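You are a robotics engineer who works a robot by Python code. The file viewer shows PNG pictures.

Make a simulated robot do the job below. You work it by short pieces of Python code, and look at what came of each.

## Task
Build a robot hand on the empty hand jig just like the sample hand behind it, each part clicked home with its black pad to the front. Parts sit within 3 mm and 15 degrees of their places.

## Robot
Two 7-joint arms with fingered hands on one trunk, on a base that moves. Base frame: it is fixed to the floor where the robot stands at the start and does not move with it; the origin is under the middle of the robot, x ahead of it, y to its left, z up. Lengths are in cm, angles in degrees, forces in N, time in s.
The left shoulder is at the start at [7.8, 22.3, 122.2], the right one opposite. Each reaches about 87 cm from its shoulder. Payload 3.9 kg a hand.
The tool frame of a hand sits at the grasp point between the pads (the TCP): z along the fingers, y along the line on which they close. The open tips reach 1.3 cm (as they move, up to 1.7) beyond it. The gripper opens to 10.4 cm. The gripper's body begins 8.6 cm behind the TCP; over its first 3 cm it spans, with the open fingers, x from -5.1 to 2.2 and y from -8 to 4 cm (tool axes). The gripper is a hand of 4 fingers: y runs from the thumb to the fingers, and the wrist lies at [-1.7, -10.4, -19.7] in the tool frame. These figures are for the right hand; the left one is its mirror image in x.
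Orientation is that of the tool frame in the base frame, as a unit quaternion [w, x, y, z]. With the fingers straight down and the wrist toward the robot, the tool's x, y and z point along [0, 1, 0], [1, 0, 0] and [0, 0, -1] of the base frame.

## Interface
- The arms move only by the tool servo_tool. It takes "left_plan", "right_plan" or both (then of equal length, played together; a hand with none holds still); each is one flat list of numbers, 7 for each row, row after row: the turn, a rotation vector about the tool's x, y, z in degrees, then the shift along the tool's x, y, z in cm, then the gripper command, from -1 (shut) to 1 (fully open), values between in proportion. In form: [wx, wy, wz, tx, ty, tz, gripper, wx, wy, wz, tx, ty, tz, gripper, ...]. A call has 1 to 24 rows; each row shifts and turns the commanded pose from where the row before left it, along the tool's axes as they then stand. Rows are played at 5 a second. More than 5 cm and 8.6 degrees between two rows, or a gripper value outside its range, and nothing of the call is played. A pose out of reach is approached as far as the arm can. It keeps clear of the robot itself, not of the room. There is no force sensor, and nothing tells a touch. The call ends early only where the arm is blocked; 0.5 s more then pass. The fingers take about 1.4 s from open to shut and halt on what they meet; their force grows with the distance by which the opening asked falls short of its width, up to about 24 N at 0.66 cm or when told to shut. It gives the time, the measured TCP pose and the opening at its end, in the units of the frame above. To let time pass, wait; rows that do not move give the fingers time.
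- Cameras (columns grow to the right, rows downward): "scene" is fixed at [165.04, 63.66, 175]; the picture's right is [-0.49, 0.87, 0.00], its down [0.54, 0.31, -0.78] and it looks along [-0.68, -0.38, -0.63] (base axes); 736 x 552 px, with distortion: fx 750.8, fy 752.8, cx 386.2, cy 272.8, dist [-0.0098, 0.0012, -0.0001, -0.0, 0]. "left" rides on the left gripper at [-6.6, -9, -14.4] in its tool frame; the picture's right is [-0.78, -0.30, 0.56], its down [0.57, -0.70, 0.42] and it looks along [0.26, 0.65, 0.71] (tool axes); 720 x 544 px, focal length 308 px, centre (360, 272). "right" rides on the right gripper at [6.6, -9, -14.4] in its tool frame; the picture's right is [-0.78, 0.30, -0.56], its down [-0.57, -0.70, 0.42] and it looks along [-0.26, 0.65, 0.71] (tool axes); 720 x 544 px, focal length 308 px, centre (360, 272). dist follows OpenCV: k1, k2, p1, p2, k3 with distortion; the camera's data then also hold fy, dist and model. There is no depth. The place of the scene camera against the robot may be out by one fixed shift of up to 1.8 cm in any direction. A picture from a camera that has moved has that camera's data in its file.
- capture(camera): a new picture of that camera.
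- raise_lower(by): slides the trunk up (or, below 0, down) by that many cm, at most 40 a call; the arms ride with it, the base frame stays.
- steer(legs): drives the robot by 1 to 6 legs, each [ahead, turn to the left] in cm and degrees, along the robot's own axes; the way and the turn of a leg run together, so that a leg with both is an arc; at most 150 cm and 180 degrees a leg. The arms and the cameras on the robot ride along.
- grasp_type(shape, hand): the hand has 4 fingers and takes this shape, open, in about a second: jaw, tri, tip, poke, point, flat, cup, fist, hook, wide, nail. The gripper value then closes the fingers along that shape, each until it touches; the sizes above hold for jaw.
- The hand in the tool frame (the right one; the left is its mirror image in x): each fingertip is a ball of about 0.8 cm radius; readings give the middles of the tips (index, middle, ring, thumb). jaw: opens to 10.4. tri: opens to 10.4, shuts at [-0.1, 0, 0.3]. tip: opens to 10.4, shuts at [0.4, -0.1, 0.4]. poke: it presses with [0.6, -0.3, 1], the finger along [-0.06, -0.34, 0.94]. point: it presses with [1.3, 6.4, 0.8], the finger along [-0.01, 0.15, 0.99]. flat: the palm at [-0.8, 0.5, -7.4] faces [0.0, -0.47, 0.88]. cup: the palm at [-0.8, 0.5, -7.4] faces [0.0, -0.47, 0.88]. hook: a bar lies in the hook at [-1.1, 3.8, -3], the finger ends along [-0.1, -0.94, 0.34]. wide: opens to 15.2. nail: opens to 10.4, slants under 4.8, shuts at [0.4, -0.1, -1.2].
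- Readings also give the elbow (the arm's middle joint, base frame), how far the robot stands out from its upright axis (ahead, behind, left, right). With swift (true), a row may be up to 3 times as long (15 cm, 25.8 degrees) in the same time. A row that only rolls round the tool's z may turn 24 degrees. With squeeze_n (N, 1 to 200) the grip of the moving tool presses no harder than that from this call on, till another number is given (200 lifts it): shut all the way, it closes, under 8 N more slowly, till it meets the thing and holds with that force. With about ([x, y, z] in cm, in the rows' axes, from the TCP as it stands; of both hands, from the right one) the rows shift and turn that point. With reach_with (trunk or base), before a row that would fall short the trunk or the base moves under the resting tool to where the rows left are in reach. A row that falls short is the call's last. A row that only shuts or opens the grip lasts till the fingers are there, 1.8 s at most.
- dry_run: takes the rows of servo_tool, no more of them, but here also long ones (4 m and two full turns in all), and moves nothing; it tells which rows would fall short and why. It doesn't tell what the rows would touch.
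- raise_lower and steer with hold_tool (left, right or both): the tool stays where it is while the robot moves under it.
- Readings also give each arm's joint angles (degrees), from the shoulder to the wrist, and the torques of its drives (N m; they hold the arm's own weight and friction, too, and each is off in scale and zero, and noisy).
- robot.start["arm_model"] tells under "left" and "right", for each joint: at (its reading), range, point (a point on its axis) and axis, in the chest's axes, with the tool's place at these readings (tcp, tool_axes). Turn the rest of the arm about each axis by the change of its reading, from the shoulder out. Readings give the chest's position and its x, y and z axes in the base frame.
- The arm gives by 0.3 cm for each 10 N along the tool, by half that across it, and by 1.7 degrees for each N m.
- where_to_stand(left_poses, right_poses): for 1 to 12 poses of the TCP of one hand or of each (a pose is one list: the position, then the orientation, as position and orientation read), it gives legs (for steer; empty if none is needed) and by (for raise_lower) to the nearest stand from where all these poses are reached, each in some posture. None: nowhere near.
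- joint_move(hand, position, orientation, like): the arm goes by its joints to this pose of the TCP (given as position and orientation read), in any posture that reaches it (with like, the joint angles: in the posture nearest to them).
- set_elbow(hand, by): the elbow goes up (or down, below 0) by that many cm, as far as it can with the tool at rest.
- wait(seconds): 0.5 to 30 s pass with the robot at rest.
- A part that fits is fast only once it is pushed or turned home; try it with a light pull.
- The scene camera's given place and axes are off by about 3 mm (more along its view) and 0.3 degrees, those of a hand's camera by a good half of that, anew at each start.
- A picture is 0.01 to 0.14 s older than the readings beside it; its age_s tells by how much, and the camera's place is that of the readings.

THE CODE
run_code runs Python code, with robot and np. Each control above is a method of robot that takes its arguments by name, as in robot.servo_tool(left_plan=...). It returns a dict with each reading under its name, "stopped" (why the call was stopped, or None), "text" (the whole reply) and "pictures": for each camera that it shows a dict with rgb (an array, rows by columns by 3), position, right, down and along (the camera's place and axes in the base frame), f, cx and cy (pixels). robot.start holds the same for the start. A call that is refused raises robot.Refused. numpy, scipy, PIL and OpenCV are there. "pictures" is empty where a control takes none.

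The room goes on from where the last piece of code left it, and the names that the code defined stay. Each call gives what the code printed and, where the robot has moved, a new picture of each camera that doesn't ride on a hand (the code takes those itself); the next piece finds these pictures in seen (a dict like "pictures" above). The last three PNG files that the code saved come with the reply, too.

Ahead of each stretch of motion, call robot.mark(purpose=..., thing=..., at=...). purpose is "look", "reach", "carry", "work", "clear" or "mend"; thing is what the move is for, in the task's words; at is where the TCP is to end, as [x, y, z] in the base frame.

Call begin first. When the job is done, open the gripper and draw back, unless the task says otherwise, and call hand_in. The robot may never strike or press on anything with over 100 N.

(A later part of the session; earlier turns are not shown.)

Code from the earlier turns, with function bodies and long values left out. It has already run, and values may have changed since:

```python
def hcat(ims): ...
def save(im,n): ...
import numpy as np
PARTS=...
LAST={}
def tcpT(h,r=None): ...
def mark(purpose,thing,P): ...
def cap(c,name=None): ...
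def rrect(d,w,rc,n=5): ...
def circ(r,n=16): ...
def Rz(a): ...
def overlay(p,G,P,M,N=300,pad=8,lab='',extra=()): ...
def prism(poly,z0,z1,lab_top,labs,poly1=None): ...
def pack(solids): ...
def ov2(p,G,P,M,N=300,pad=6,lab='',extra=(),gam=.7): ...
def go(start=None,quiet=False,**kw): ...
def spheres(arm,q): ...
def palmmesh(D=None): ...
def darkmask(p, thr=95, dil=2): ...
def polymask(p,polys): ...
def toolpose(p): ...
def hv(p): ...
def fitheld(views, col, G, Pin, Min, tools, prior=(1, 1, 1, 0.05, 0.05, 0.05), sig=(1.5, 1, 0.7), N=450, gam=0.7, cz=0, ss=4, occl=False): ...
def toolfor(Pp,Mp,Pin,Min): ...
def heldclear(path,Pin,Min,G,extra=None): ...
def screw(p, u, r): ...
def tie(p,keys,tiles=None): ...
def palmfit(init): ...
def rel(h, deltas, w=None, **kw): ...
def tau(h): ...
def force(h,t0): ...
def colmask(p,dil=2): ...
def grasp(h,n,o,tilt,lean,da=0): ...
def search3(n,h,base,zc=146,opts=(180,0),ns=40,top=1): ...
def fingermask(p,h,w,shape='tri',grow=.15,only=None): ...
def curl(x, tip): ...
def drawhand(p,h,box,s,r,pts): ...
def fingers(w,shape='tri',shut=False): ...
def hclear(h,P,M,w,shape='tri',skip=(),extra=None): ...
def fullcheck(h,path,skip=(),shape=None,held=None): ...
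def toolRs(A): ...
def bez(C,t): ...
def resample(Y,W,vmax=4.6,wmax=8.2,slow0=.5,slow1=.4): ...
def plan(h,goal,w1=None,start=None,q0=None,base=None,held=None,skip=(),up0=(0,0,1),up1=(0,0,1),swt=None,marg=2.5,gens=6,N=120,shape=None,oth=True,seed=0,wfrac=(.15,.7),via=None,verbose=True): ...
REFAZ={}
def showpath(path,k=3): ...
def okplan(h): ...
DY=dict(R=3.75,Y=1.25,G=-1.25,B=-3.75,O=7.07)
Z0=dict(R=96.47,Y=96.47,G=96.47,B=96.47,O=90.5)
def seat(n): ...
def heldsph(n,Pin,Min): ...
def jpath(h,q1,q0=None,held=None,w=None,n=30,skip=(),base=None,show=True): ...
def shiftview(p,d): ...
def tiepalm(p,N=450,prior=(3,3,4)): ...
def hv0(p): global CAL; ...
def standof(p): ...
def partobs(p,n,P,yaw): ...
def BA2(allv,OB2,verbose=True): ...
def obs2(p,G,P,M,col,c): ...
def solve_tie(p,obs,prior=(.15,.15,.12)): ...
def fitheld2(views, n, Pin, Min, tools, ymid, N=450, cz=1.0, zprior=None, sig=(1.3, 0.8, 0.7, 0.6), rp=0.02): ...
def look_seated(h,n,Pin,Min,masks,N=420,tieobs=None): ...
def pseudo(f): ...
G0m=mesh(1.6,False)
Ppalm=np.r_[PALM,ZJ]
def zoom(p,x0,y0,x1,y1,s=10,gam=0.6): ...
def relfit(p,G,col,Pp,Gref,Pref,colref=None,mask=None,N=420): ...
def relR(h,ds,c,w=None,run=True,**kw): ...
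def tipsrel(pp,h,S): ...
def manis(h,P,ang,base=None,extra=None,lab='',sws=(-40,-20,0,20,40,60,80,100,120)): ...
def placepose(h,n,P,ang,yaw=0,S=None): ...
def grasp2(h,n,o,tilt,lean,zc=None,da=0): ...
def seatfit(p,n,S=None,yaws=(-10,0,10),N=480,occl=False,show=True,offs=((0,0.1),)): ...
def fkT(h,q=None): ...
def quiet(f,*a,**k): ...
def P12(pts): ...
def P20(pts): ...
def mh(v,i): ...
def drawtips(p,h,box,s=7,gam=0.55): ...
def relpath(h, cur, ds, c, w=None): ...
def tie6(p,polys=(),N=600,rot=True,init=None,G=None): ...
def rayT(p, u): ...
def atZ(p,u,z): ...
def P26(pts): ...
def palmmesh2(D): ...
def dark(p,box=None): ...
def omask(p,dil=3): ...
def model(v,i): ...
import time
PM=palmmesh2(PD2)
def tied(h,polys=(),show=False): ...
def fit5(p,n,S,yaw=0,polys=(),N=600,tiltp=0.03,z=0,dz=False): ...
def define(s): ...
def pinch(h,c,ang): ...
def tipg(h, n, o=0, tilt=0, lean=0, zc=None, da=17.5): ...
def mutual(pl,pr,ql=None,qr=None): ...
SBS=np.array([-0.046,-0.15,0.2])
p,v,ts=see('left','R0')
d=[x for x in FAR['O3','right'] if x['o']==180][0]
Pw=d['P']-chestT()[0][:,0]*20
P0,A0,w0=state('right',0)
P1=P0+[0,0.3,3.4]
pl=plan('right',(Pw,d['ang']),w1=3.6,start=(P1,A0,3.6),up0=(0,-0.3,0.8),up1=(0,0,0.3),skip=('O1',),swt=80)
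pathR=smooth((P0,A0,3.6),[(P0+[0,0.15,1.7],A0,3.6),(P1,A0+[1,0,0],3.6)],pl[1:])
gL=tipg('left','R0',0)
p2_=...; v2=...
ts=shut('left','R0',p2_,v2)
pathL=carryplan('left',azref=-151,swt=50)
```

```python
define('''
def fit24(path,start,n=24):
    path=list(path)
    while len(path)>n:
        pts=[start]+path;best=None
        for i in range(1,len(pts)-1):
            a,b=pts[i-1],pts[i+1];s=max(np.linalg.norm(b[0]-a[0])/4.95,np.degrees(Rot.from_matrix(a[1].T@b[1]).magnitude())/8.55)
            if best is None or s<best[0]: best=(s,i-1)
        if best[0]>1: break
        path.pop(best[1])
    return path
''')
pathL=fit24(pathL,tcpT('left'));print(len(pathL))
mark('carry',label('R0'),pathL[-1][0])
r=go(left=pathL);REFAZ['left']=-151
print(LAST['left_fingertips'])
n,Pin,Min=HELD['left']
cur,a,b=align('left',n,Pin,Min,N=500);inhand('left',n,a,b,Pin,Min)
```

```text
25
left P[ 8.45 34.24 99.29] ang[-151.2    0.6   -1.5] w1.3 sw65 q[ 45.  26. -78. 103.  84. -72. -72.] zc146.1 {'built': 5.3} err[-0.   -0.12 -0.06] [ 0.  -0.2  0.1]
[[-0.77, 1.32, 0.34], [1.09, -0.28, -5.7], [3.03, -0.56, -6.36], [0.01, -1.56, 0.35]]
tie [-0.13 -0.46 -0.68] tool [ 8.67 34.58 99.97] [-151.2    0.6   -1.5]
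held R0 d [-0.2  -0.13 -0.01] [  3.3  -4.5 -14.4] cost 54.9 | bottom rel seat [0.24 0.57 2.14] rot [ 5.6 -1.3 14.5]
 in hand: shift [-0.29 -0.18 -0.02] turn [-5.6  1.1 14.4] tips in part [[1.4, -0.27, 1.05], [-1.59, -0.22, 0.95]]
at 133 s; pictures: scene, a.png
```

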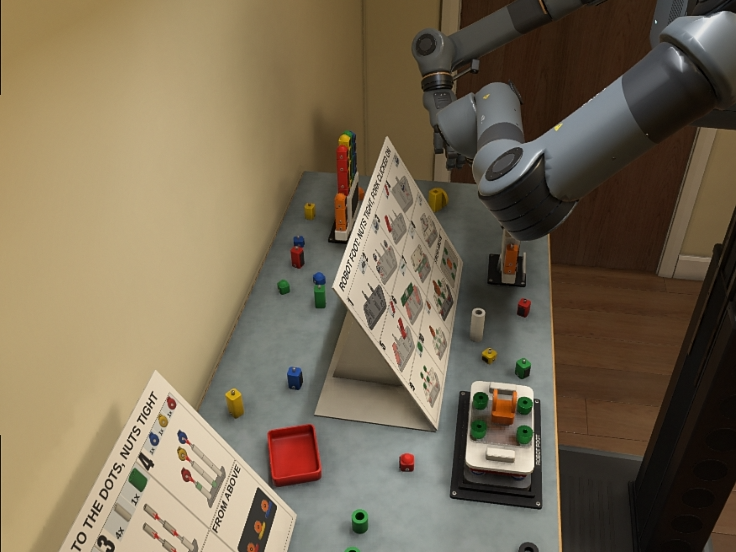

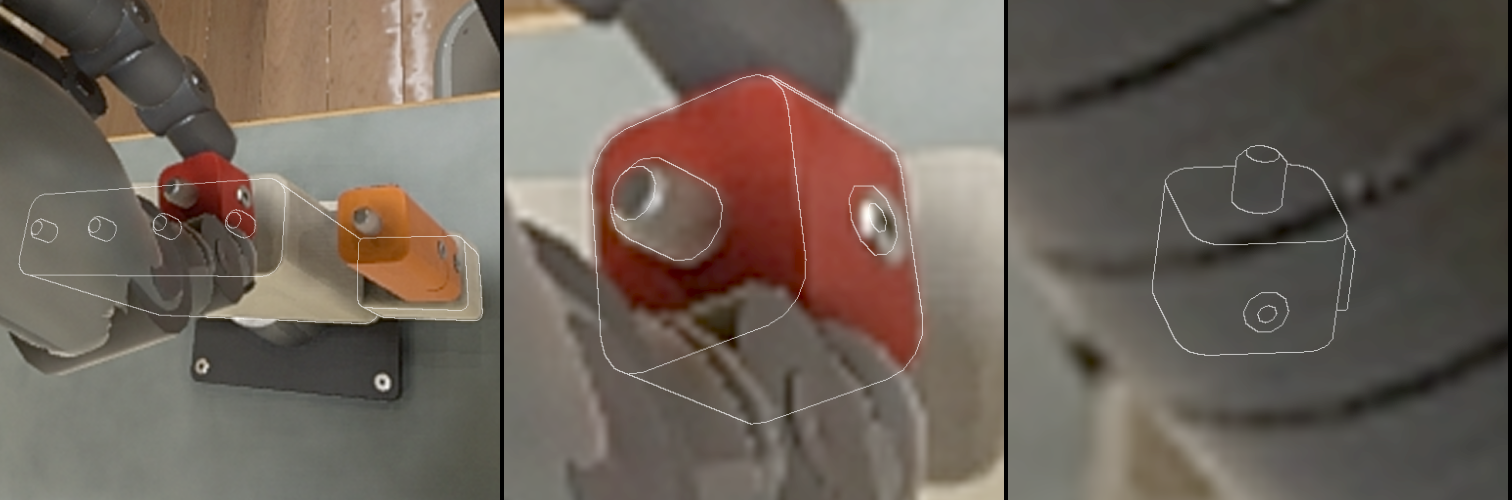

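```python
define('''
def catmesh(items):
    V=[];I=[];N=[];C=[];nr=[];k=0;s=0
    for G,P,M in items:
        V.append(P+G['V']@M.T);N.append(G['N']@M.T);C.append(P+G['C']@M.T)
        I+=[(si+s,lab,a+k,b+k,M@nn,P+M@c) for si,lab,a,b,nn,c in G['I']]
        nr+=[None if x is None else M@x for x in G['nr']];k+=len(G['V']);s+=len(G['nr'])
    return dict(V=np.vstack(V),I=I,N=np.vstack(N),C=np.vstack(C),nr=nr)
def stack(k,extra=None):
    ns=[n for n in sorted(BUILT) if n[0]==k]
    if not ns: return None
    S=BUILT[ns[-1]][0]
    return catmesh([(mesh(H[n],n[1]=='3'),BUILT[n][0]-S,Rz(180+BUILT[n][1])) for n in ns]),S
def screws(p,occ=None,R=11):
    out=[];g=p['rgb'].astype(float).min(2)
    for k in ('jbl','jbr','jfl','jfr'):
        X=PT[k];z=(T2B(X)-p['position'])@p['along']
        if z<5: continue
        u=projT(p,X);x,y=int(round(u[0])),int(round(u[1]))
        if not(R<x<g.shape[1]-R-1 and R<y<g.shape[0]-R-1): continue
        if occ is not None and occ[y-4:y+5,x-4:x+5].max()>0: continue
        W=g[y-R:y+R+1,x-R:x+R+1];lo=np.percentile(W,20);hi=W.max();rr=0.3*p['f']/z
        if hi-lo<50: continue
        for fr in (0.45,0.6,0.75):
            m=(W>lo+fr*(hi-lo)).astype(np.uint8);m=cv2.morphologyEx(m,cv2.MORPH_CLOSE,np.ones((3,3),np.uint8))
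            n,lb,st,ce=cv2.connectedComponentsWithStats(m);c=[]
            for i in range(1,n):
                if st[i,0]>0 and st[i,1]>0 and st[i,0]+st[i,2]<2*R+1 and st[i,1]+st[i,3]<2*R+1 and 1.1*rr<max(st[i,2],st[i,3])<3.4*rr and st[i,4]>0.8*rr*rr:
                    pts=np.argwhere(lb==i)[:,::-1].astype(np.int32);hull=np.zeros_like(m);cv2.fillConvexPoly(hull,cv2.convexHull(pts),1)
                    c.append(np.argwhere(hull)[:,::-1].mean(0))
            if c:
                c=min(c,key=lambda c:np.linalg.norm(c-R));out.append((k,X,c+[x-R,y-R]));break
    return out
def rotview(p,d,rv,c):
    # move the camera (and tool) by the rigid motion: turn rv about c, then shift d
    Rm=Rot.from_rotvec(rv,degrees=True).as_matrix();q=dict(p);Rb_=RT@Rm@RT.T
    q['position']=T2B(c+Rm@(camT(p)-c)+d)
    for k in ('right','down','along'): q[k]=Rb_@p[k]
    if 'tool' in p: q['tool']=(c+Rm@(p['tool'][0]-c)+d,Rm@p['tool'][1])
    return q
def solve6(p,obs,c,sd=0.25,sr=0.35):
    f=lambda x:np.r_[np.concatenate([(projT(rotview(p,x[:3],x[3:],c),X)-u)/s for _,X,u,s in obs]),x[:3]/sd,x[3:]/sr]
    s=least_squares(f,np.zeros(6),loss='soft_l1');cov=np.linalg.inv(s.jac.T@s.jac)
    q=rotview(p,s.x[:3],s.x[3:],c)
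    return q,s.x,np.sqrt(np.diag(cov))[:3],{k:(projT(q,X)-u).round(1).tolist() for k,X,u,_ in obs}
def handocc(h,p,held=None):
    P,M=p['tool'];q=polymask(p,hm(h,'a'))
    if GRIP[h]>2.2:
        C,r=handsph(h,p['tool'],w=GRIP[h]);q=sphmask(thumbopen(h,q),C[np.linalg.norm(C-P,axis=1)<8],r[np.linalg.norm(C-P,axis=1)<8]+0.15)
    if held: q=addocc(q,[(mesh(H[held[0]],held[0][1]=='3'),P+M@held[1],M@held[2])],3)
    return q
def visfrac(p,G,S,M):
    r=roi2(p,G,S,M,2)
    if r[2]-r[0]<4 or r[3]-r[1]<4: return 0,0
    l=labels(p,G,S,M,r,1)>0;o=p['occ'][r[1]:r[3],r[0]:r[2]]>0
    return (l&~o).sum()/max(1,l.sum()),(l&~o).sum()
def tieall(h,p=None,held=None,N=700,show=True,usepalm=True,skip=''):
    p=p or hv(cap(h));c=p['tool'][0];ho=handocc(h,p,held);Ppalm=np.r_[PALM,ZJ]
    allocc=addocc(ho,builtitems()+[(PM,Ppalm,Rz(180))],1)
    obs=[(k,X,u,0.45) for k,X,u in screws(p,allocc['occ'])];q=p
    if obs: q,x,sd,res=solve6(p,obs,c)
    cam=camT(p);dist=lambda S:np.linalg.norm((S-cam)[:2]);base=list(obs)
    for it in range(2):
        obs=list(base);q['occ']=ho['occ']
        for k in 'ORYGB':
            st=stack(k)
            if st is None or k in skip: continue
            G,S=st;top=[n for n in sorted(BUILT) if n[0]==k][-1]
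            near=[(*stack(j),np.eye(3)) for j in 'ORYGB' if j!=k and stack(j) and dist(stack(j)[1])<dist(S)]
            if k=='O' and cam[1]<S[1]: near.append((catmesh([(PM0,np.zeros(3),Rz(180))]),Ppalm,np.eye(3)))
            m=addocc(q,near,2);Gt=mesh(H[top],top[1]=='3');fr,npx=visfrac(m,Gt,S,Rz(180+BUILT[top][1]))
            if fr<0.35 or npx<250: continue
            X=S+[0,0,H[top]*0.6];d,e1,e2=basis(q,X)
            # judge the stack by its top part only
            mm=dict(m);r=roi2(q,Gt,S,Rz(180),5);o=np.ones_like(m['occ']);o[r[1]:r[3],r[0]:r[2]]=m['occ'][r[1]:r[3],r[0]:r[2]];mm['occ']=o
            v,cst=fit2([mm],k,lambda v,i:(G,S+v[0]*e1+v[1]*e2,np.eye(3)),np.zeros(2),[0.04]*2,prior=(0.5,0.5),sig=(3,2,1.3,0.7) if it==0 else (1.0,0.7),ss=4)
            obs.append((top,X,projT(q,X+v[0]*e1+v[1]*e2),0.5 if fr>0.7 else 0.9))
        if usepalm and (it or not obs):
            m=addocc(q,builtitems(),2);fr,npx=visfrac(m,PM,Ppalm,Rz(180))
            if npx>1500:
                r=roi2(m,PM,Ppalm,Rz(180),2);l=(labels(m,PM,Ppalm,Rz(180),r,1)>0)&~(m['occ'][r[1]:r[3],r[0]:r[2]]>0);uc=np.argwhere(l)[:,::-1].mean(0)+r[:2]
                V=Ppalm+np.array([[x,y,z] for x in (-1.4,1.4) for y in np.linspace(-5,8,14) for z in (np.linspace(0,8,9) if y<=5 else (0,1,2))])
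                V=V[(V[:,0]>PALM[0])==(cam[0]>PALM[0])];X=V[np.linalg.norm(projT(q,V)-uc,axis=1).argmin()];d,e1,e2=basis(q,X)
                v,cst=fit2([m],None,lambda v,i:(PM,Ppalm+v[0]*e1+v[1]*e2,Rz(180)),np.zeros(2),[0.04]*2,prior=(1,1),sig=(2,1.2,0.7),ss=3)
                obs.append(('palm',X,projT(q,X+v[0]*e1+v[1]*e2),0.5 if fr>0.5 else 0.9))
        if obs: q,x,sd,res=solve6(p,obs,c)
    q.pop('occ',None)
    if show: print('tie',x[:3].round(2),x[3:].round(1),'sd',sd.round(2),res,'tool',q['tool'][0].round(2))
    t=ov2(q,PM,Ppalm,Rz(180),N=N,pad=25,gam=0.65,extra=[(*stack(k),np.eye(3),(0,255,255)) for k in 'ORYGB' if stack(k)]+[(SCREW,PT[k],np.eye(3),(255,0,255)) for k in ('jbl','jbr','jfl','jfr')])
    q['tile']=t;return q
''')
SCREW=pack([(prism(circ(0.3,12),-0.05,0,17,16),None)])
labs=[]
for k in range(4): labs+=[2+3*k,2+3*k,3+3*k,3+3*k,4+3*k]
PM0=pack([(prism(rrect(2.76,9.93,0.56),0,7.95,1,labs),None)])
tt=time.time();q=tieall('left',held=(n,a,b),N=900);print(time.time()-tt)
save(q['tile'],'a.png')
```

```text
tie [0.03 0.27 0.02] [-0.6 -0.2  0.1] sd [0.06 0.06 0.17] {'jbl': [-0.1, -0.0], 'jbr': [-0.2, 0.1], 'O1': [0.0, -0.0], 'palm': [2.5, -0.2]} tool [ 8.57 34.39 99.31]
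1.991715431213379
at 133 s; pictures: a.png
```

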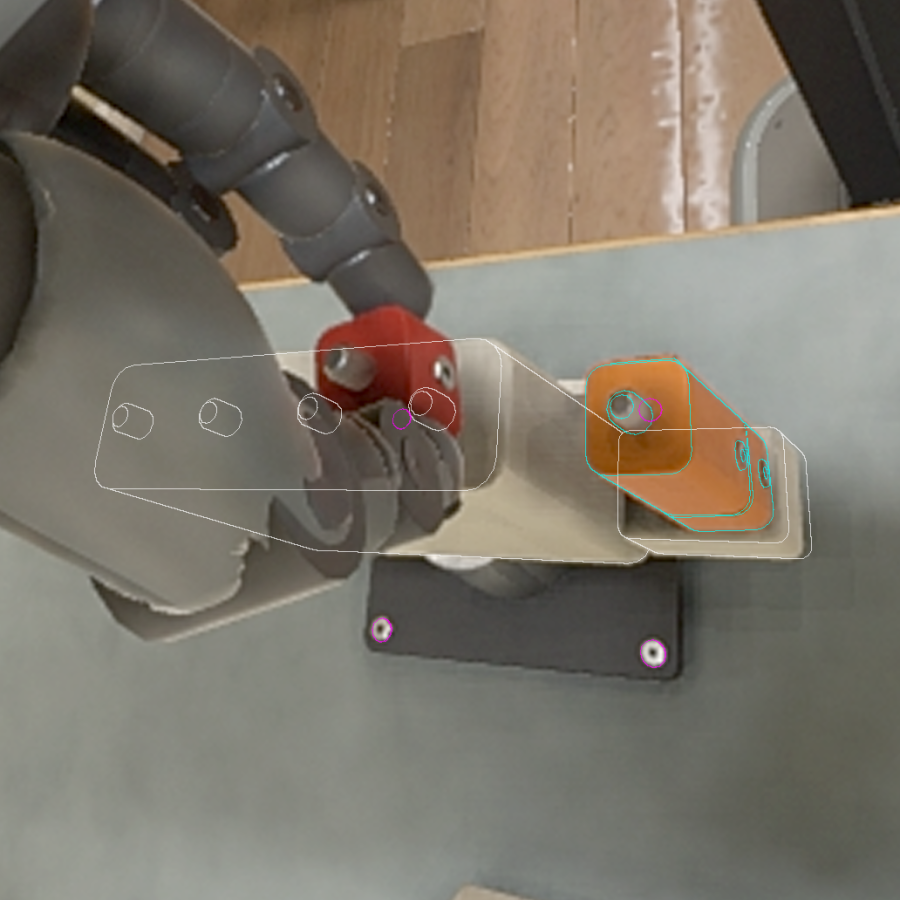

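```python
P,M=q['tool']
a2,b2,ts=fitH('left','R0',[polymask(q,hm('left'))],a,b,(P,M),pri=(2,2,12,0.03,0.03,0.01));inhand('left','R0',a2,b2,a,b)
vR=hv(cap('right'));qR=tieall('right',vR,N=700)
save(hcat([qR['tile'],ov2(qR,G0m,P+M@a2,M@b2,N=700,pad=25,gam=0.6,extra=[(PM,Ppalm,Rz(180),(0,255,255))])]),'a.png')
save(vR['rgb'],'b.png')
```

```text
held R0 d [-0.   -0.01 -0.  ] [-0.3  0.3  0.1] cost 55.6 | bottom rel seat [0.14 0.36 1.48] rot [ 4.6 -1.2 14.5]
 in hand: shift [ 0.  0. -0.] turn [ 0.4 -0.2 -0.1] tips in part [[1.4, -0.26, 1.05], [-1.58, -0.21, 0.96]]
tie [ 0.02 -0.14  0.1 ] [-0.1 -0.3 -0.1] sd [0.12 0.21 0.17] {'jbl': [0.0, 0.2], 'jbr': [0.1, 0.3], 'palm': [-0.1, -0.6]} tool [21.14 10.07 96.98]
at 133 s; pictures: a.png, b.png
```

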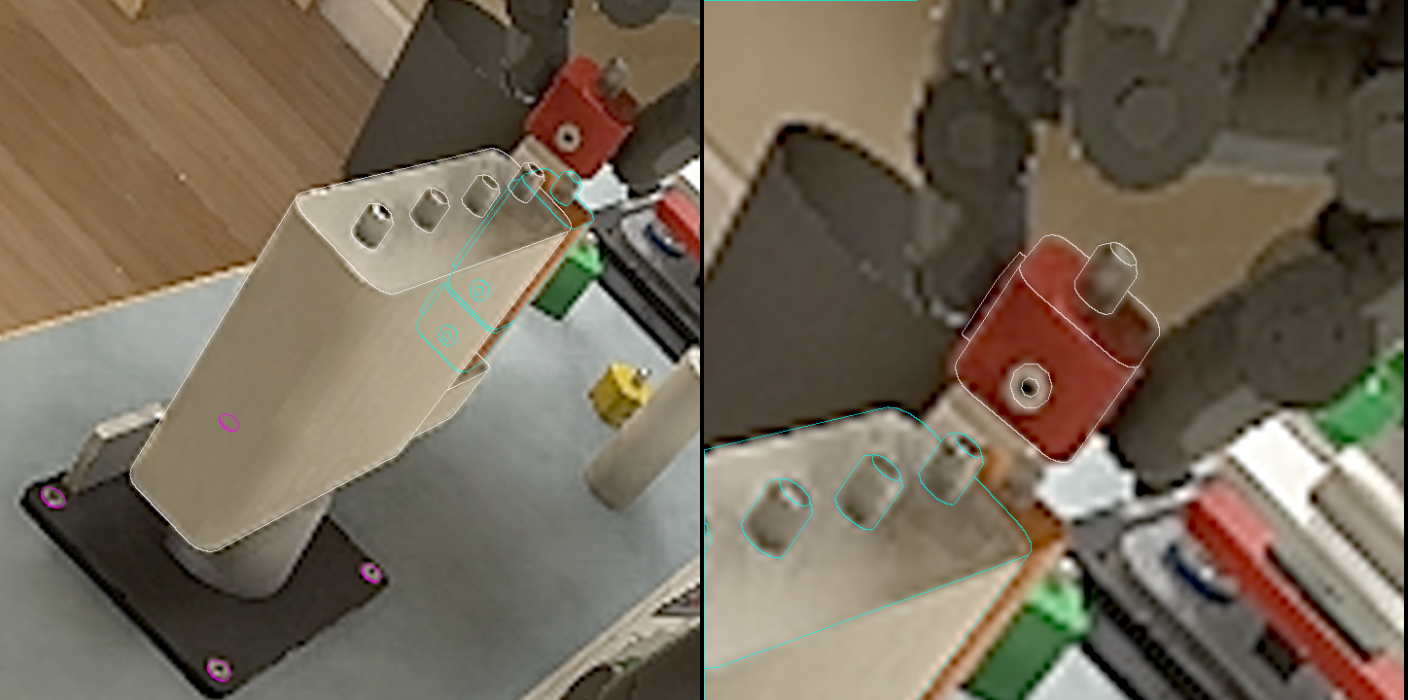

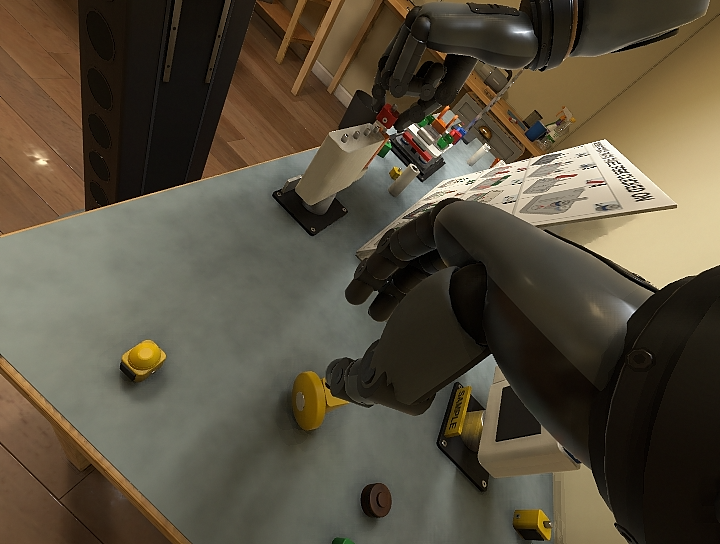

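```python
define('''
def oth(h): return 'left' if h=='right' else 'right'
def measure(h,second=None,pri=(2,2,8,0.03,0.03,0.01),N=450,name='a.png',skip='',under=True):
    n,Pin,Min=HELD[h];q=tieall(h,held=(n,Pin,Min),N=N,skip=skip);P,M=q['tool'];tiles=[q['tile']];c=P+M@Pin
    views=[addocc(polymask(q,hm(h)),nearer(q,n,c),1)]
    if second=='scene':
        s=shiftview(capS(),-SBS2);views.append(addocc(scenemask(s,h,(P,M),c+[0,0,H[n]/2]),nearer(s,n,c),1))
    elif second:
        s=tieall(second,held=HELD.get(second),N=N,skip=skip);tiles.append(s['tile'])
        views.append(addocc(handocc(second,scenemask(s,h,(P,M),c+[0,0,H[n]/2]),HELD.get(second)),nearer(s,n,c),1))
    par=parent(n)
    if par and under:
        # leave out the same-coloured parent where it shows beside the held part
        for i,p in enumerate(views):
            o=occmask(p,[(*stack(n[0]),np.eye(3))],2)['occ']*(1-cv2.erode(occmask(p,[(mesh(H[n],n[1]=='3'),c,M@Min)],0)['occ'],np.ones((3,3))))
            views[i]=dict(p,occ=np.maximum(p['occ'],o))
    a,b,ts=fitH(h,n,views,Pin,Min,(P,M),pri=pri,N=N,sig=(3,2,1.3,0.8,0.7));inhand(h,n,a,b,Pin,Min);HELD[h]=(n,a,b)
    tiles+=ts;save(hcat(tiles) if len(tiles)<4 else grid(tiles,2),name);return (P,M)
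def put(h,cur,yaw=0,zend=0.15,dxy=(0,0)):
    n,Pin,Min=HELD[h];path,Pt,Mt=lower(h,n,cur,Pin,Min,yaw=yaw,zend=zend,dxy=dxy)
    c=pclear(h,path,SHAPE[h],skip=(n,),start=(*cur,2));T0[h]=tau(h)
    go(start={h:cur},quiet=True,**{h:path});F=force(h,T0[h]);print('put',len(path),'rows',c,'force',F.round(1),LAST[h+'_fingertips'][0],LAST[h+'_fingertips'][3]);return F
''')
T0={};SBS2=SBS+0.11*np.array([-1,0.06,0])
HELD['left']=('R0',a2,b2);HELD.pop('right',None)
F1=put('left',(P,M))
cur=measure('left','right')
```

```text
put 8 rows {'built': 0.33} force [ -1.2  -1.1 -10.5] [-0.77, 1.32, 0.34] [0.01, -1.56, 0.35]
tie [ 0.06  0.22 -0.13] [-0.5 -0.2 -0.1] sd [0.1  0.08 0.2 ] {'jbl': [-0.3, 0.2], 'O1': [0.0, -0.0], 'palm': [2.2, -0.7]} tool [ 8.39 34.04 98.26]
tie [-0.02 -0.06  0.04] [-0.1 -0.1 -0.1] sd [0.13 0.22 0.15] {'jbl': [0.1, 0.3], 'palm': [-0.1, -0.2]} tool [21.05 10.17 96.95]
held R0 d [-0.04 -0.05 -0.16] [-2.8  1.2  2. ] cost 51.8 | bottom rel seat [-0.02 -0.05  0.58] rot [-1.9  2.3 -2. ]
 in hand: shift [-0.01 -0.   -0.16] turn [ 1.9 -2.3 -2.1] tips in part [[1.44, -0.16, 0.84], [-1.54, -0.22, 0.87]]
at 135 s; pictures: scene, a.png
```

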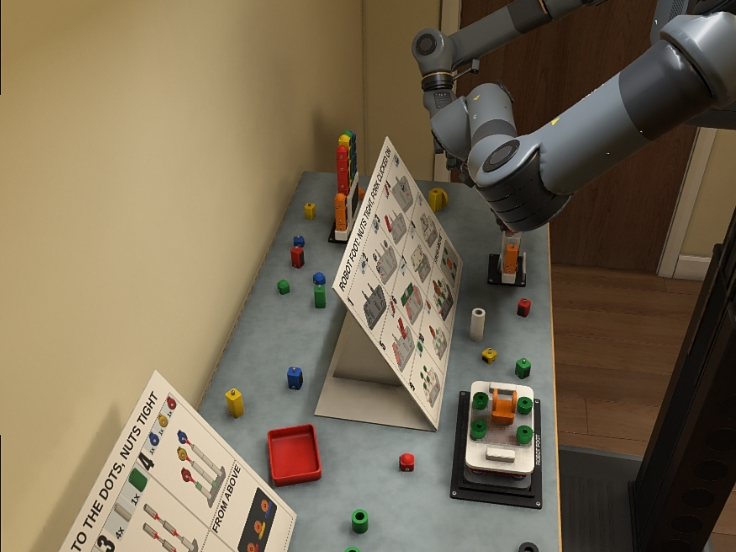

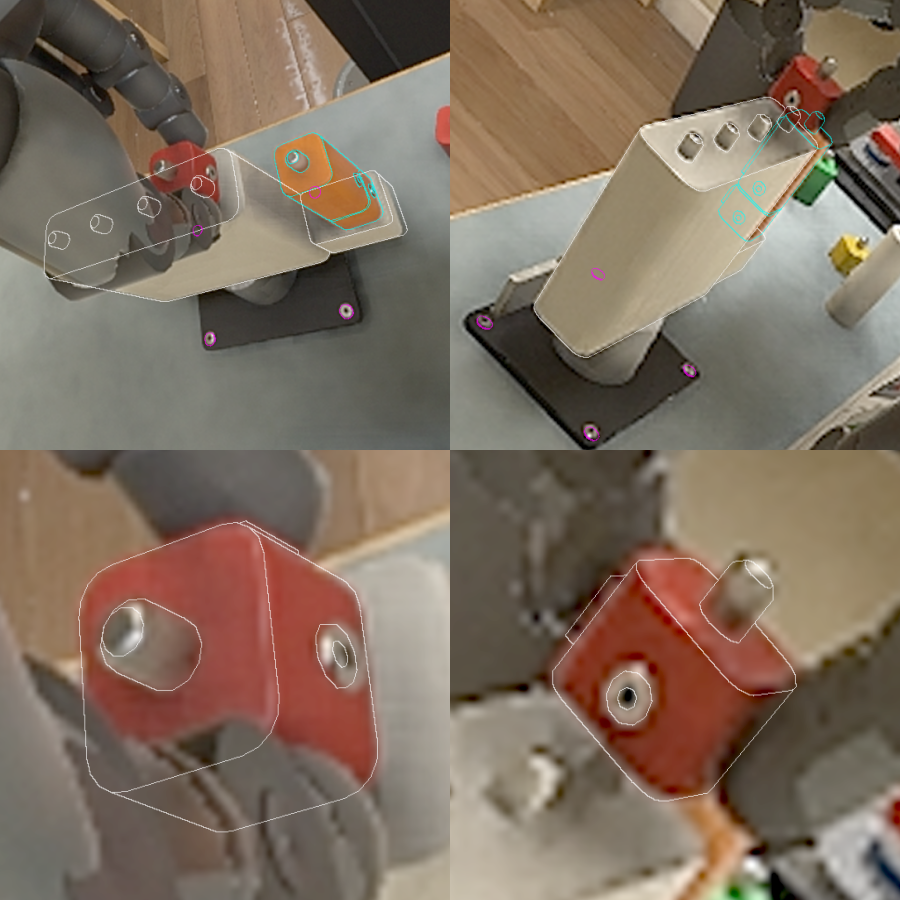

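```python
define('''
def overlay(p,box,items,s=10,gam=0.6):
    t=zoom(p,*box,s=s,gam=gam).copy()
    for G,P,M,cl in items:
        l=labels(p,G,P,M,box,s);mp=np.array([0,1]+[2]*12+[3,4,5,6]+[7]*8,np.uint8);l=mp[l]
        e=(l!=np.roll(l,1,0))|(l!=np.roll(l,1,1));t[e]=(t[e]*0.3+np.array(cl)*0.7).astype(np.uint8)
    return t
''')
q=tieall('left',held=HELD['left'])
n,a,b=HELD['left'];P,M=q['tool']
it=[(PM,Ppalm,Rz(180),(0,255,255)),(*stack('O'),np.eye(3),(255,255,255))]
save(hcat([overlay(q,(365,285,475,385),[],s=8,gam=0.9),overlay(q,(365,285,475,385),it,s=8,gam=0.9)]),'a.png')
save(overlay(q,(365,285,515,445),it,s=7,gam=0.9),'b.png')
```

```text
tie [ 0.06  0.22 -0.13] [-0.5 -0.2 -0.1] sd [0.1  0.08 0.2 ] {'jbl': [-0.3, 0.2], 'O1': [0.0, -0.0], 'palm': [2.3, -0.7]} tool [ 8.39 34.04 98.26]
at 135 s; pictures: a.png, b.png
```

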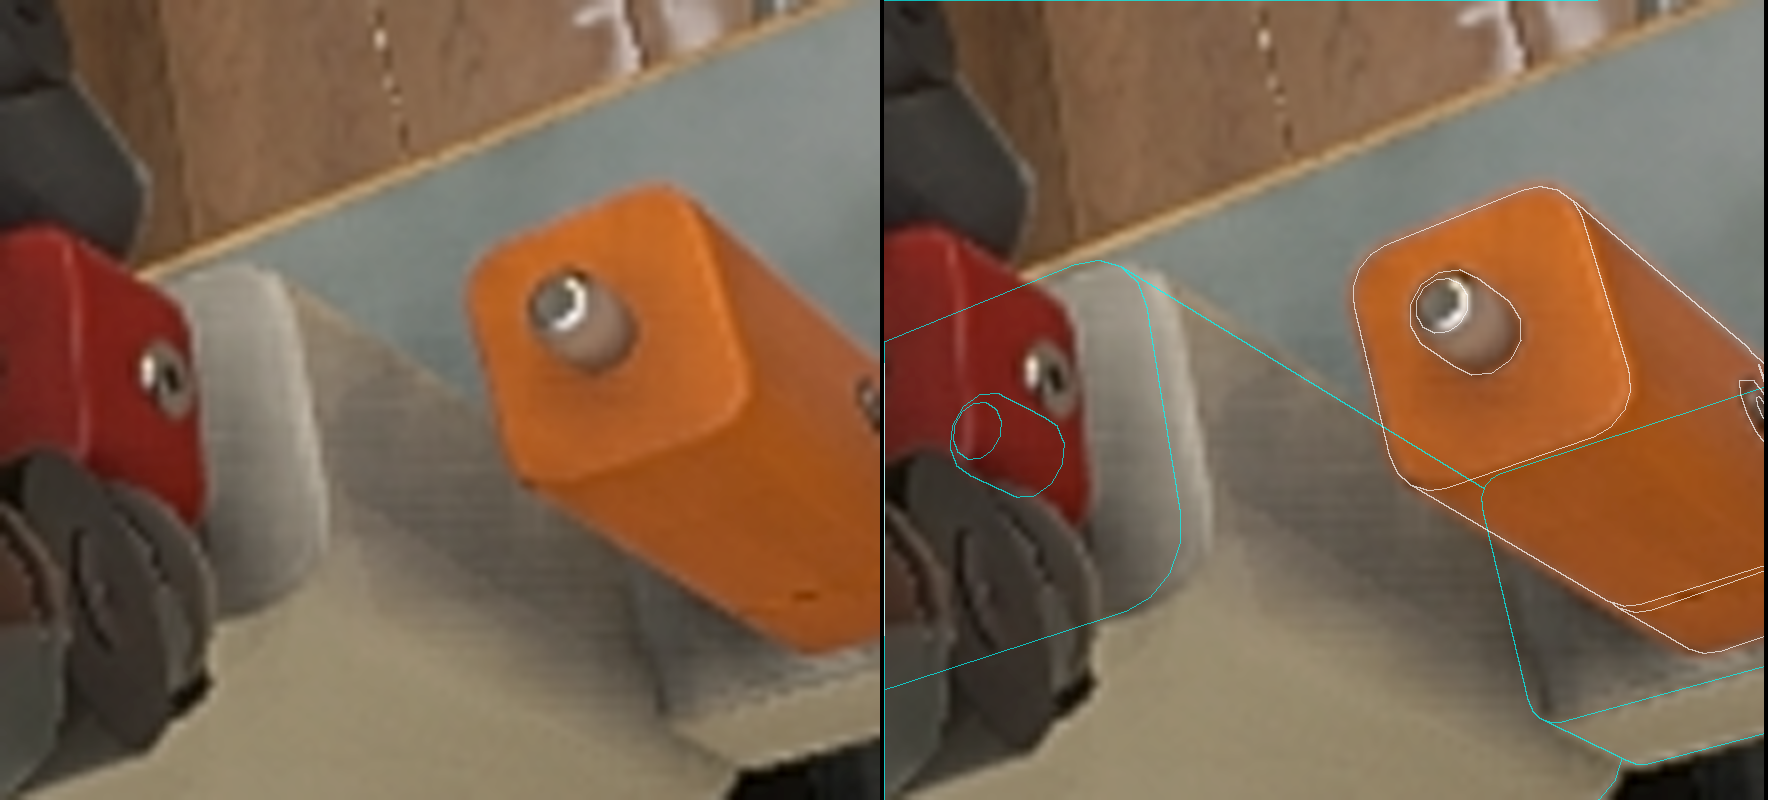

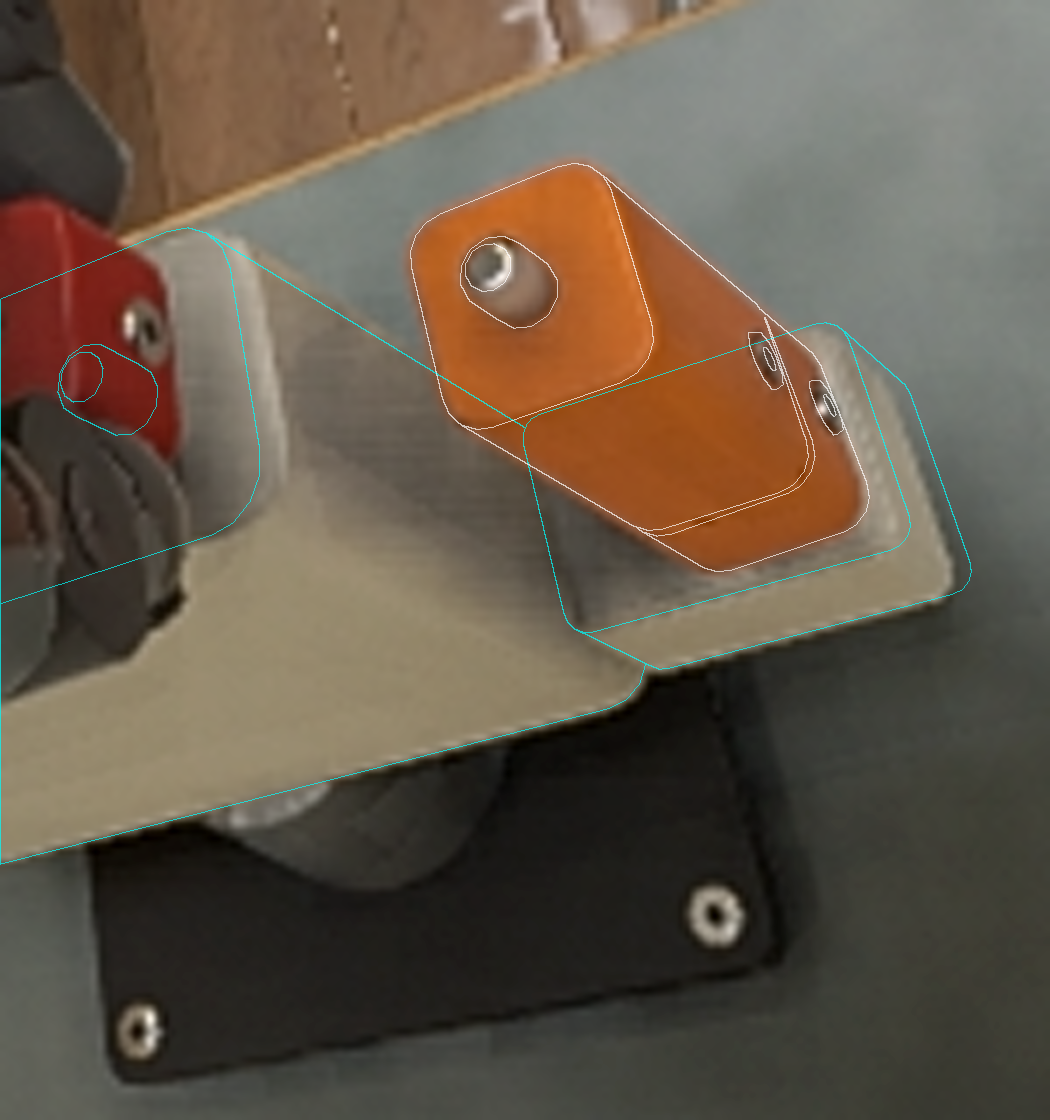

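```python
rel('left',[(0,0.03,0.3),(0.01,0.13,0.42),(0.02,0.21,0.38),(0.02,0.21,0.18),(0.02,0.21,0.0)])
F1=force('left',T0['left']);print(F1.round(1),LAST['left_fingertips'])
cur=measure('left','right')
```

```text
[ 2.  -0.4 -1.9] [[-0.77, 1.32, 0.34], [1.09, -0.28, -5.7], [3.03, -0.56, -6.36], [0.01, -1.56, 0.35]]
tie [ 0.03  0.21 -0.12] [-0.5 -0.3 -0.1] sd [0.1  0.08 0.2 ] {'jbl': [-0.3, 0.3], 'O1': [0.0, -0.0], 'palm': [2.0, -0.9]} tool [ 8.44 34.31 98.2 ]
tie [ 0.05 -0.09  0.1 ] [-0.  -0.2 -0. ] sd [0.12 0.21 0.16] {'jbr': [0.1, 0.4], 'palm': [-0.1, -0.4]} tool [21.09 10.06 97.  ]
held R0 d [0.02 0.06 0.12] [ 0.3  0.  -0.1] cost 36.9 | bottom rel seat [-0.02  0.17  0.4 ] rot [-1.8  2.  -2. ]
 in hand: shift [0.02 0.05 0.12] turn [-0.1  0.3  0.1] tips in part [[1.39, -0.19, 0.97], [-1.59, -0.25, 0.98]]
at 136 s; pictures: scene, a.png
```

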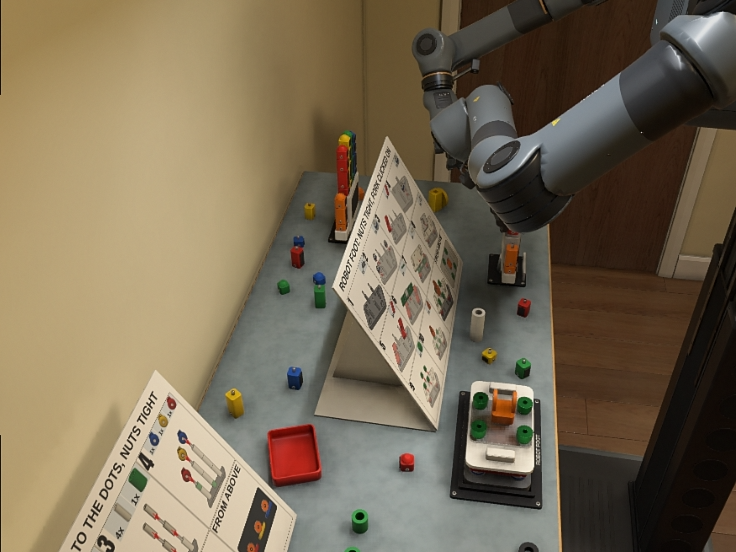

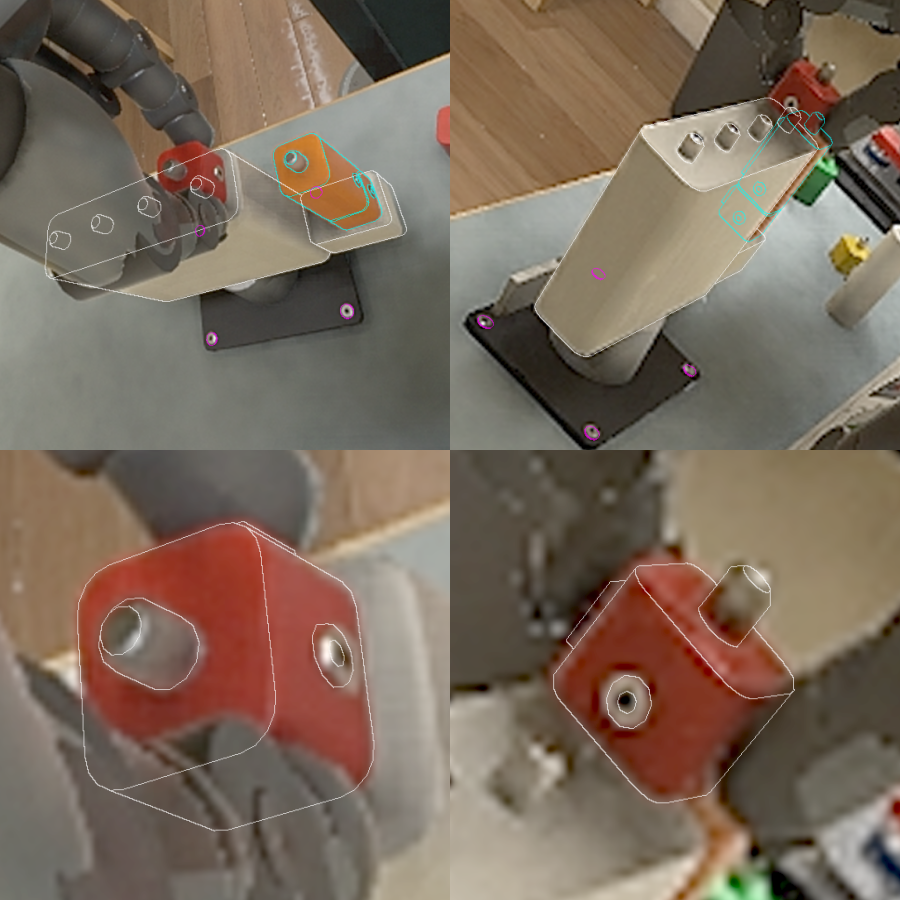

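```python
tb=tau('left')
rel('left',[(0,0,-0.2),(0,0,-0.4)]);F1=force('left',tb);print(F1.round(1))
cur=measure('left','right')
```

```text
[-0.1 -0.  -1.9]
tie [-0.01  0.21 -0.13] [-0.6 -0.2 -0.1] sd [0.09 0.08 0.19] {'jbl': [-0.3, 0.2], 'O1': [0.1, -0.0], 'palm': [2.3, -0.7]} tool [ 8.39 34.25 97.73]
tie [ 0.03 -0.12  0.09] [-0.1 -0.1 -0.2] sd [0.12 0.2  0.16] {'jbl': [0.2, 0.2], 'jbr': [-0.1, 0.2], 'palm': [-0.0, -0.3]} tool [21.08 10.04 97.  ]
held R0 d [ 0.   -0.01 -0.03] [ 1.7 -2.3 -1. ] cost 52.9 | bottom rel seat [-0.04  0.16 -0.04] rot [ 0.8  1.1 -1. ]
 in hand: shift [-0.04 -0.04 -0.04] turn [-2.6  0.9  1. ] tips in part [[1.4, -0.22, 0.95], [-1.58, -0.22, 0.91]]
at 137 s; pictures: scene, a.png
```

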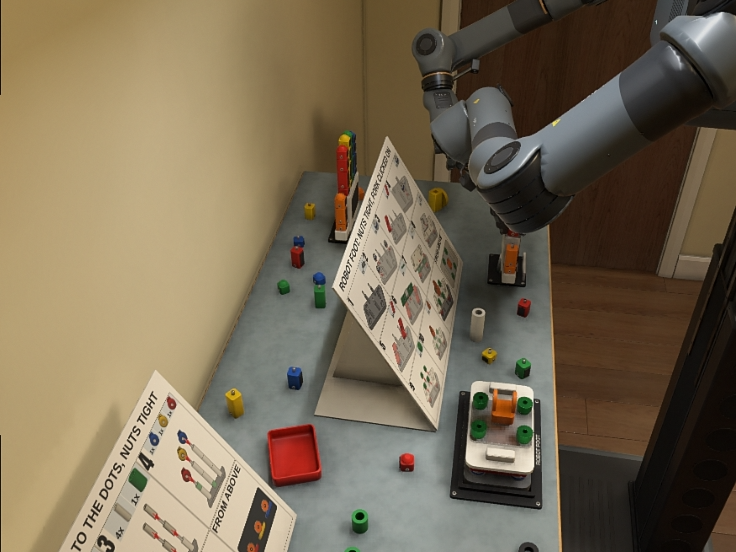

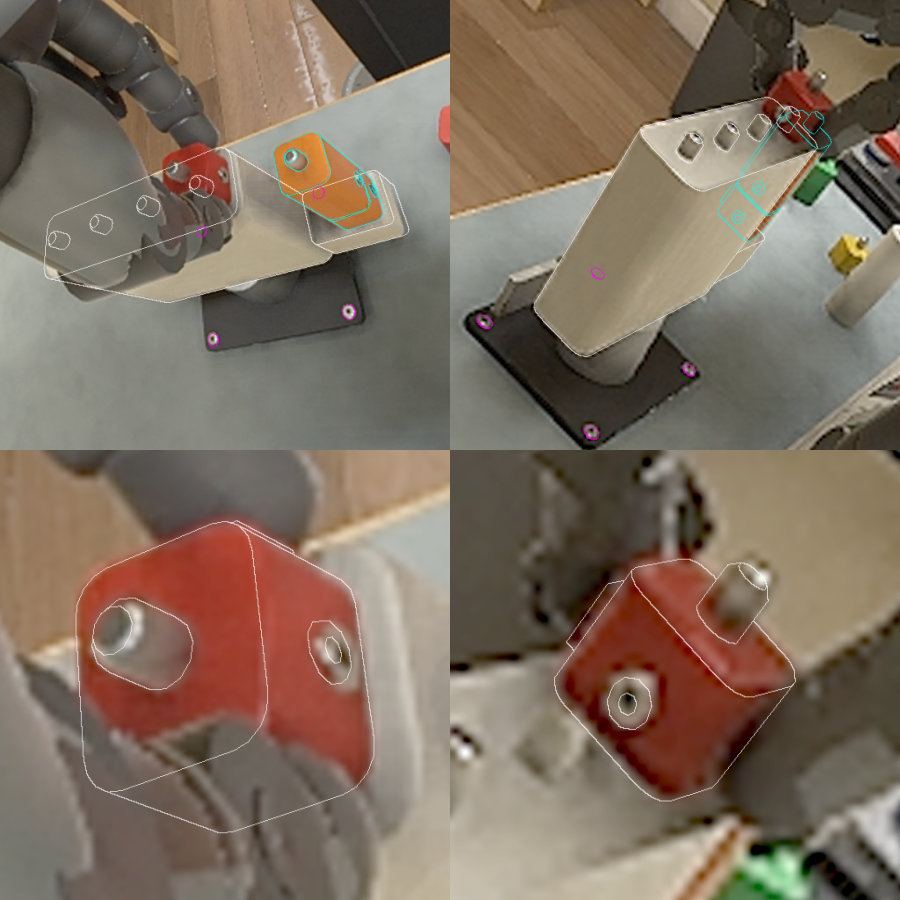

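```python
define('''
def click(h,tb,F1,target=11.5,want=3.6,k=19.):
    n=HELD[h][0];mark('work',label(n),tcpT(h)[0]-[0,0,0.1])
    d=max(0.2,(target+F1[2])/k+(0.12 if F1[2]>-1.5 else 0));rel(h,[(0,0,-d/2),(0,0,-d)]);F=force(h,tb);tot=d;print(' pressed',round(d,2),F.round(1),end=';')
    for _ in range(3):
        if -F[2]<target-1.5:
            d=min(0.45,(target+F[2])/k);rel(h,[(0,0,-d)]);F=force(h,tb);tot+=d;print(' more',round(d,2),F.round(1),end=';')
    pa=hv(cap(h));fa=np.array(LAST[h+'_fingertips'])[[0,3]]
    d=(-F[2]+want)/k;rel(h,[(0,0,d*0.55),(0,0,d)]);F2=force(h,tb);print(' pulled',round(d,2),F2.round(1),end=';')
    if F2[2]<want-1.6:
        d=min(0.25,(want-F2[2])/k);rel(h,[(0,0,d)]);F3=force(h,tb);print(' more',round(d,2),F3.round(1),end=';');F2=F3
    pb=hv(cap(h));print(' tips',fa.tolist(),np.array(LAST[h+'_fingertips'])[[0,3]].tolist())
    return F2,pa,pb
def release(h,yaw,w=3.4):
    n=HELD[h][0];tp=tau(h);mark('clear',label(n),tcpT(h)[0]+[0,0,4])
    rel(h,[(0,0,0,w)]);print(' pull was',(-force(h,tp)).round(1),'opening',LAST[h+'_gripper_width'])
    BUILT[n]=(seat(n),yaw);TOPS[n[0]]+=H[n];HELD.pop(h)
def boxz(h): return (300,285,400,375) if h=='right' else (320,285,420,375)
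''')
DY['O']=7.14;Z0['O']=90.65
for n_,dz in (('O0',0),('O1',1.6)): BUILT[n_]=(np.array([8.34,30.49+7.14,90.65+dz]),BUILT[n_][1])
F2,pa,pb=click('left',tb,F1)
save(hcat([zoom(p,*boxz('left'),s=7) for p in (pa,pb)]),'b.png')
cur=measure('left','right')
```

```text
pressed 0.5 [ -0.7  -0.5 -11.2]; pulled 0.78 [0.6 0.8 4.8]; tips [[-0.77, 1.32, 0.34], [0.01, -1.56, 0.35]] [[-0.77, 1.32, 0.34], [0.01, -1.56, 0.35]]
tie [ 0.01  0.03 -0.05] [-0.1 -0.3  0. ] sd [0.09 0.07 0.18] {'jbl': [-0.1, 0.2], 'O1': [-0.2, 0.0], 'palm': [3.3, -1.2]} tool [ 8.39 34.1  97.75]
tie [-0.19  0.16 -0.07] [-0.   0.1 -0.5] sd [0.2  0.27 0.18] {'jbl': [-0.2, 1.1], 'jfr': [2.7, -4.8], 'palm': [-0.5, 0.0]} tool [20.89 10.3  96.8 ]
held R0 d [-0.04 -0.04 -0.01] [-0.6  1.4  1.1] cost 44.5 | bottom rel seat [-0.01  0.05 -0.01] rot [-0.2  1.2 -1.9]
 in hand: shift [-0.02 -0.03 -0.01] turn [ 1.5 -0.1 -1.1] tips in part [[1.43, -0.14, 0.94], [-1.55, -0.2, 0.91]]
at 138 s; pictures: scene, b.png, a.png
```

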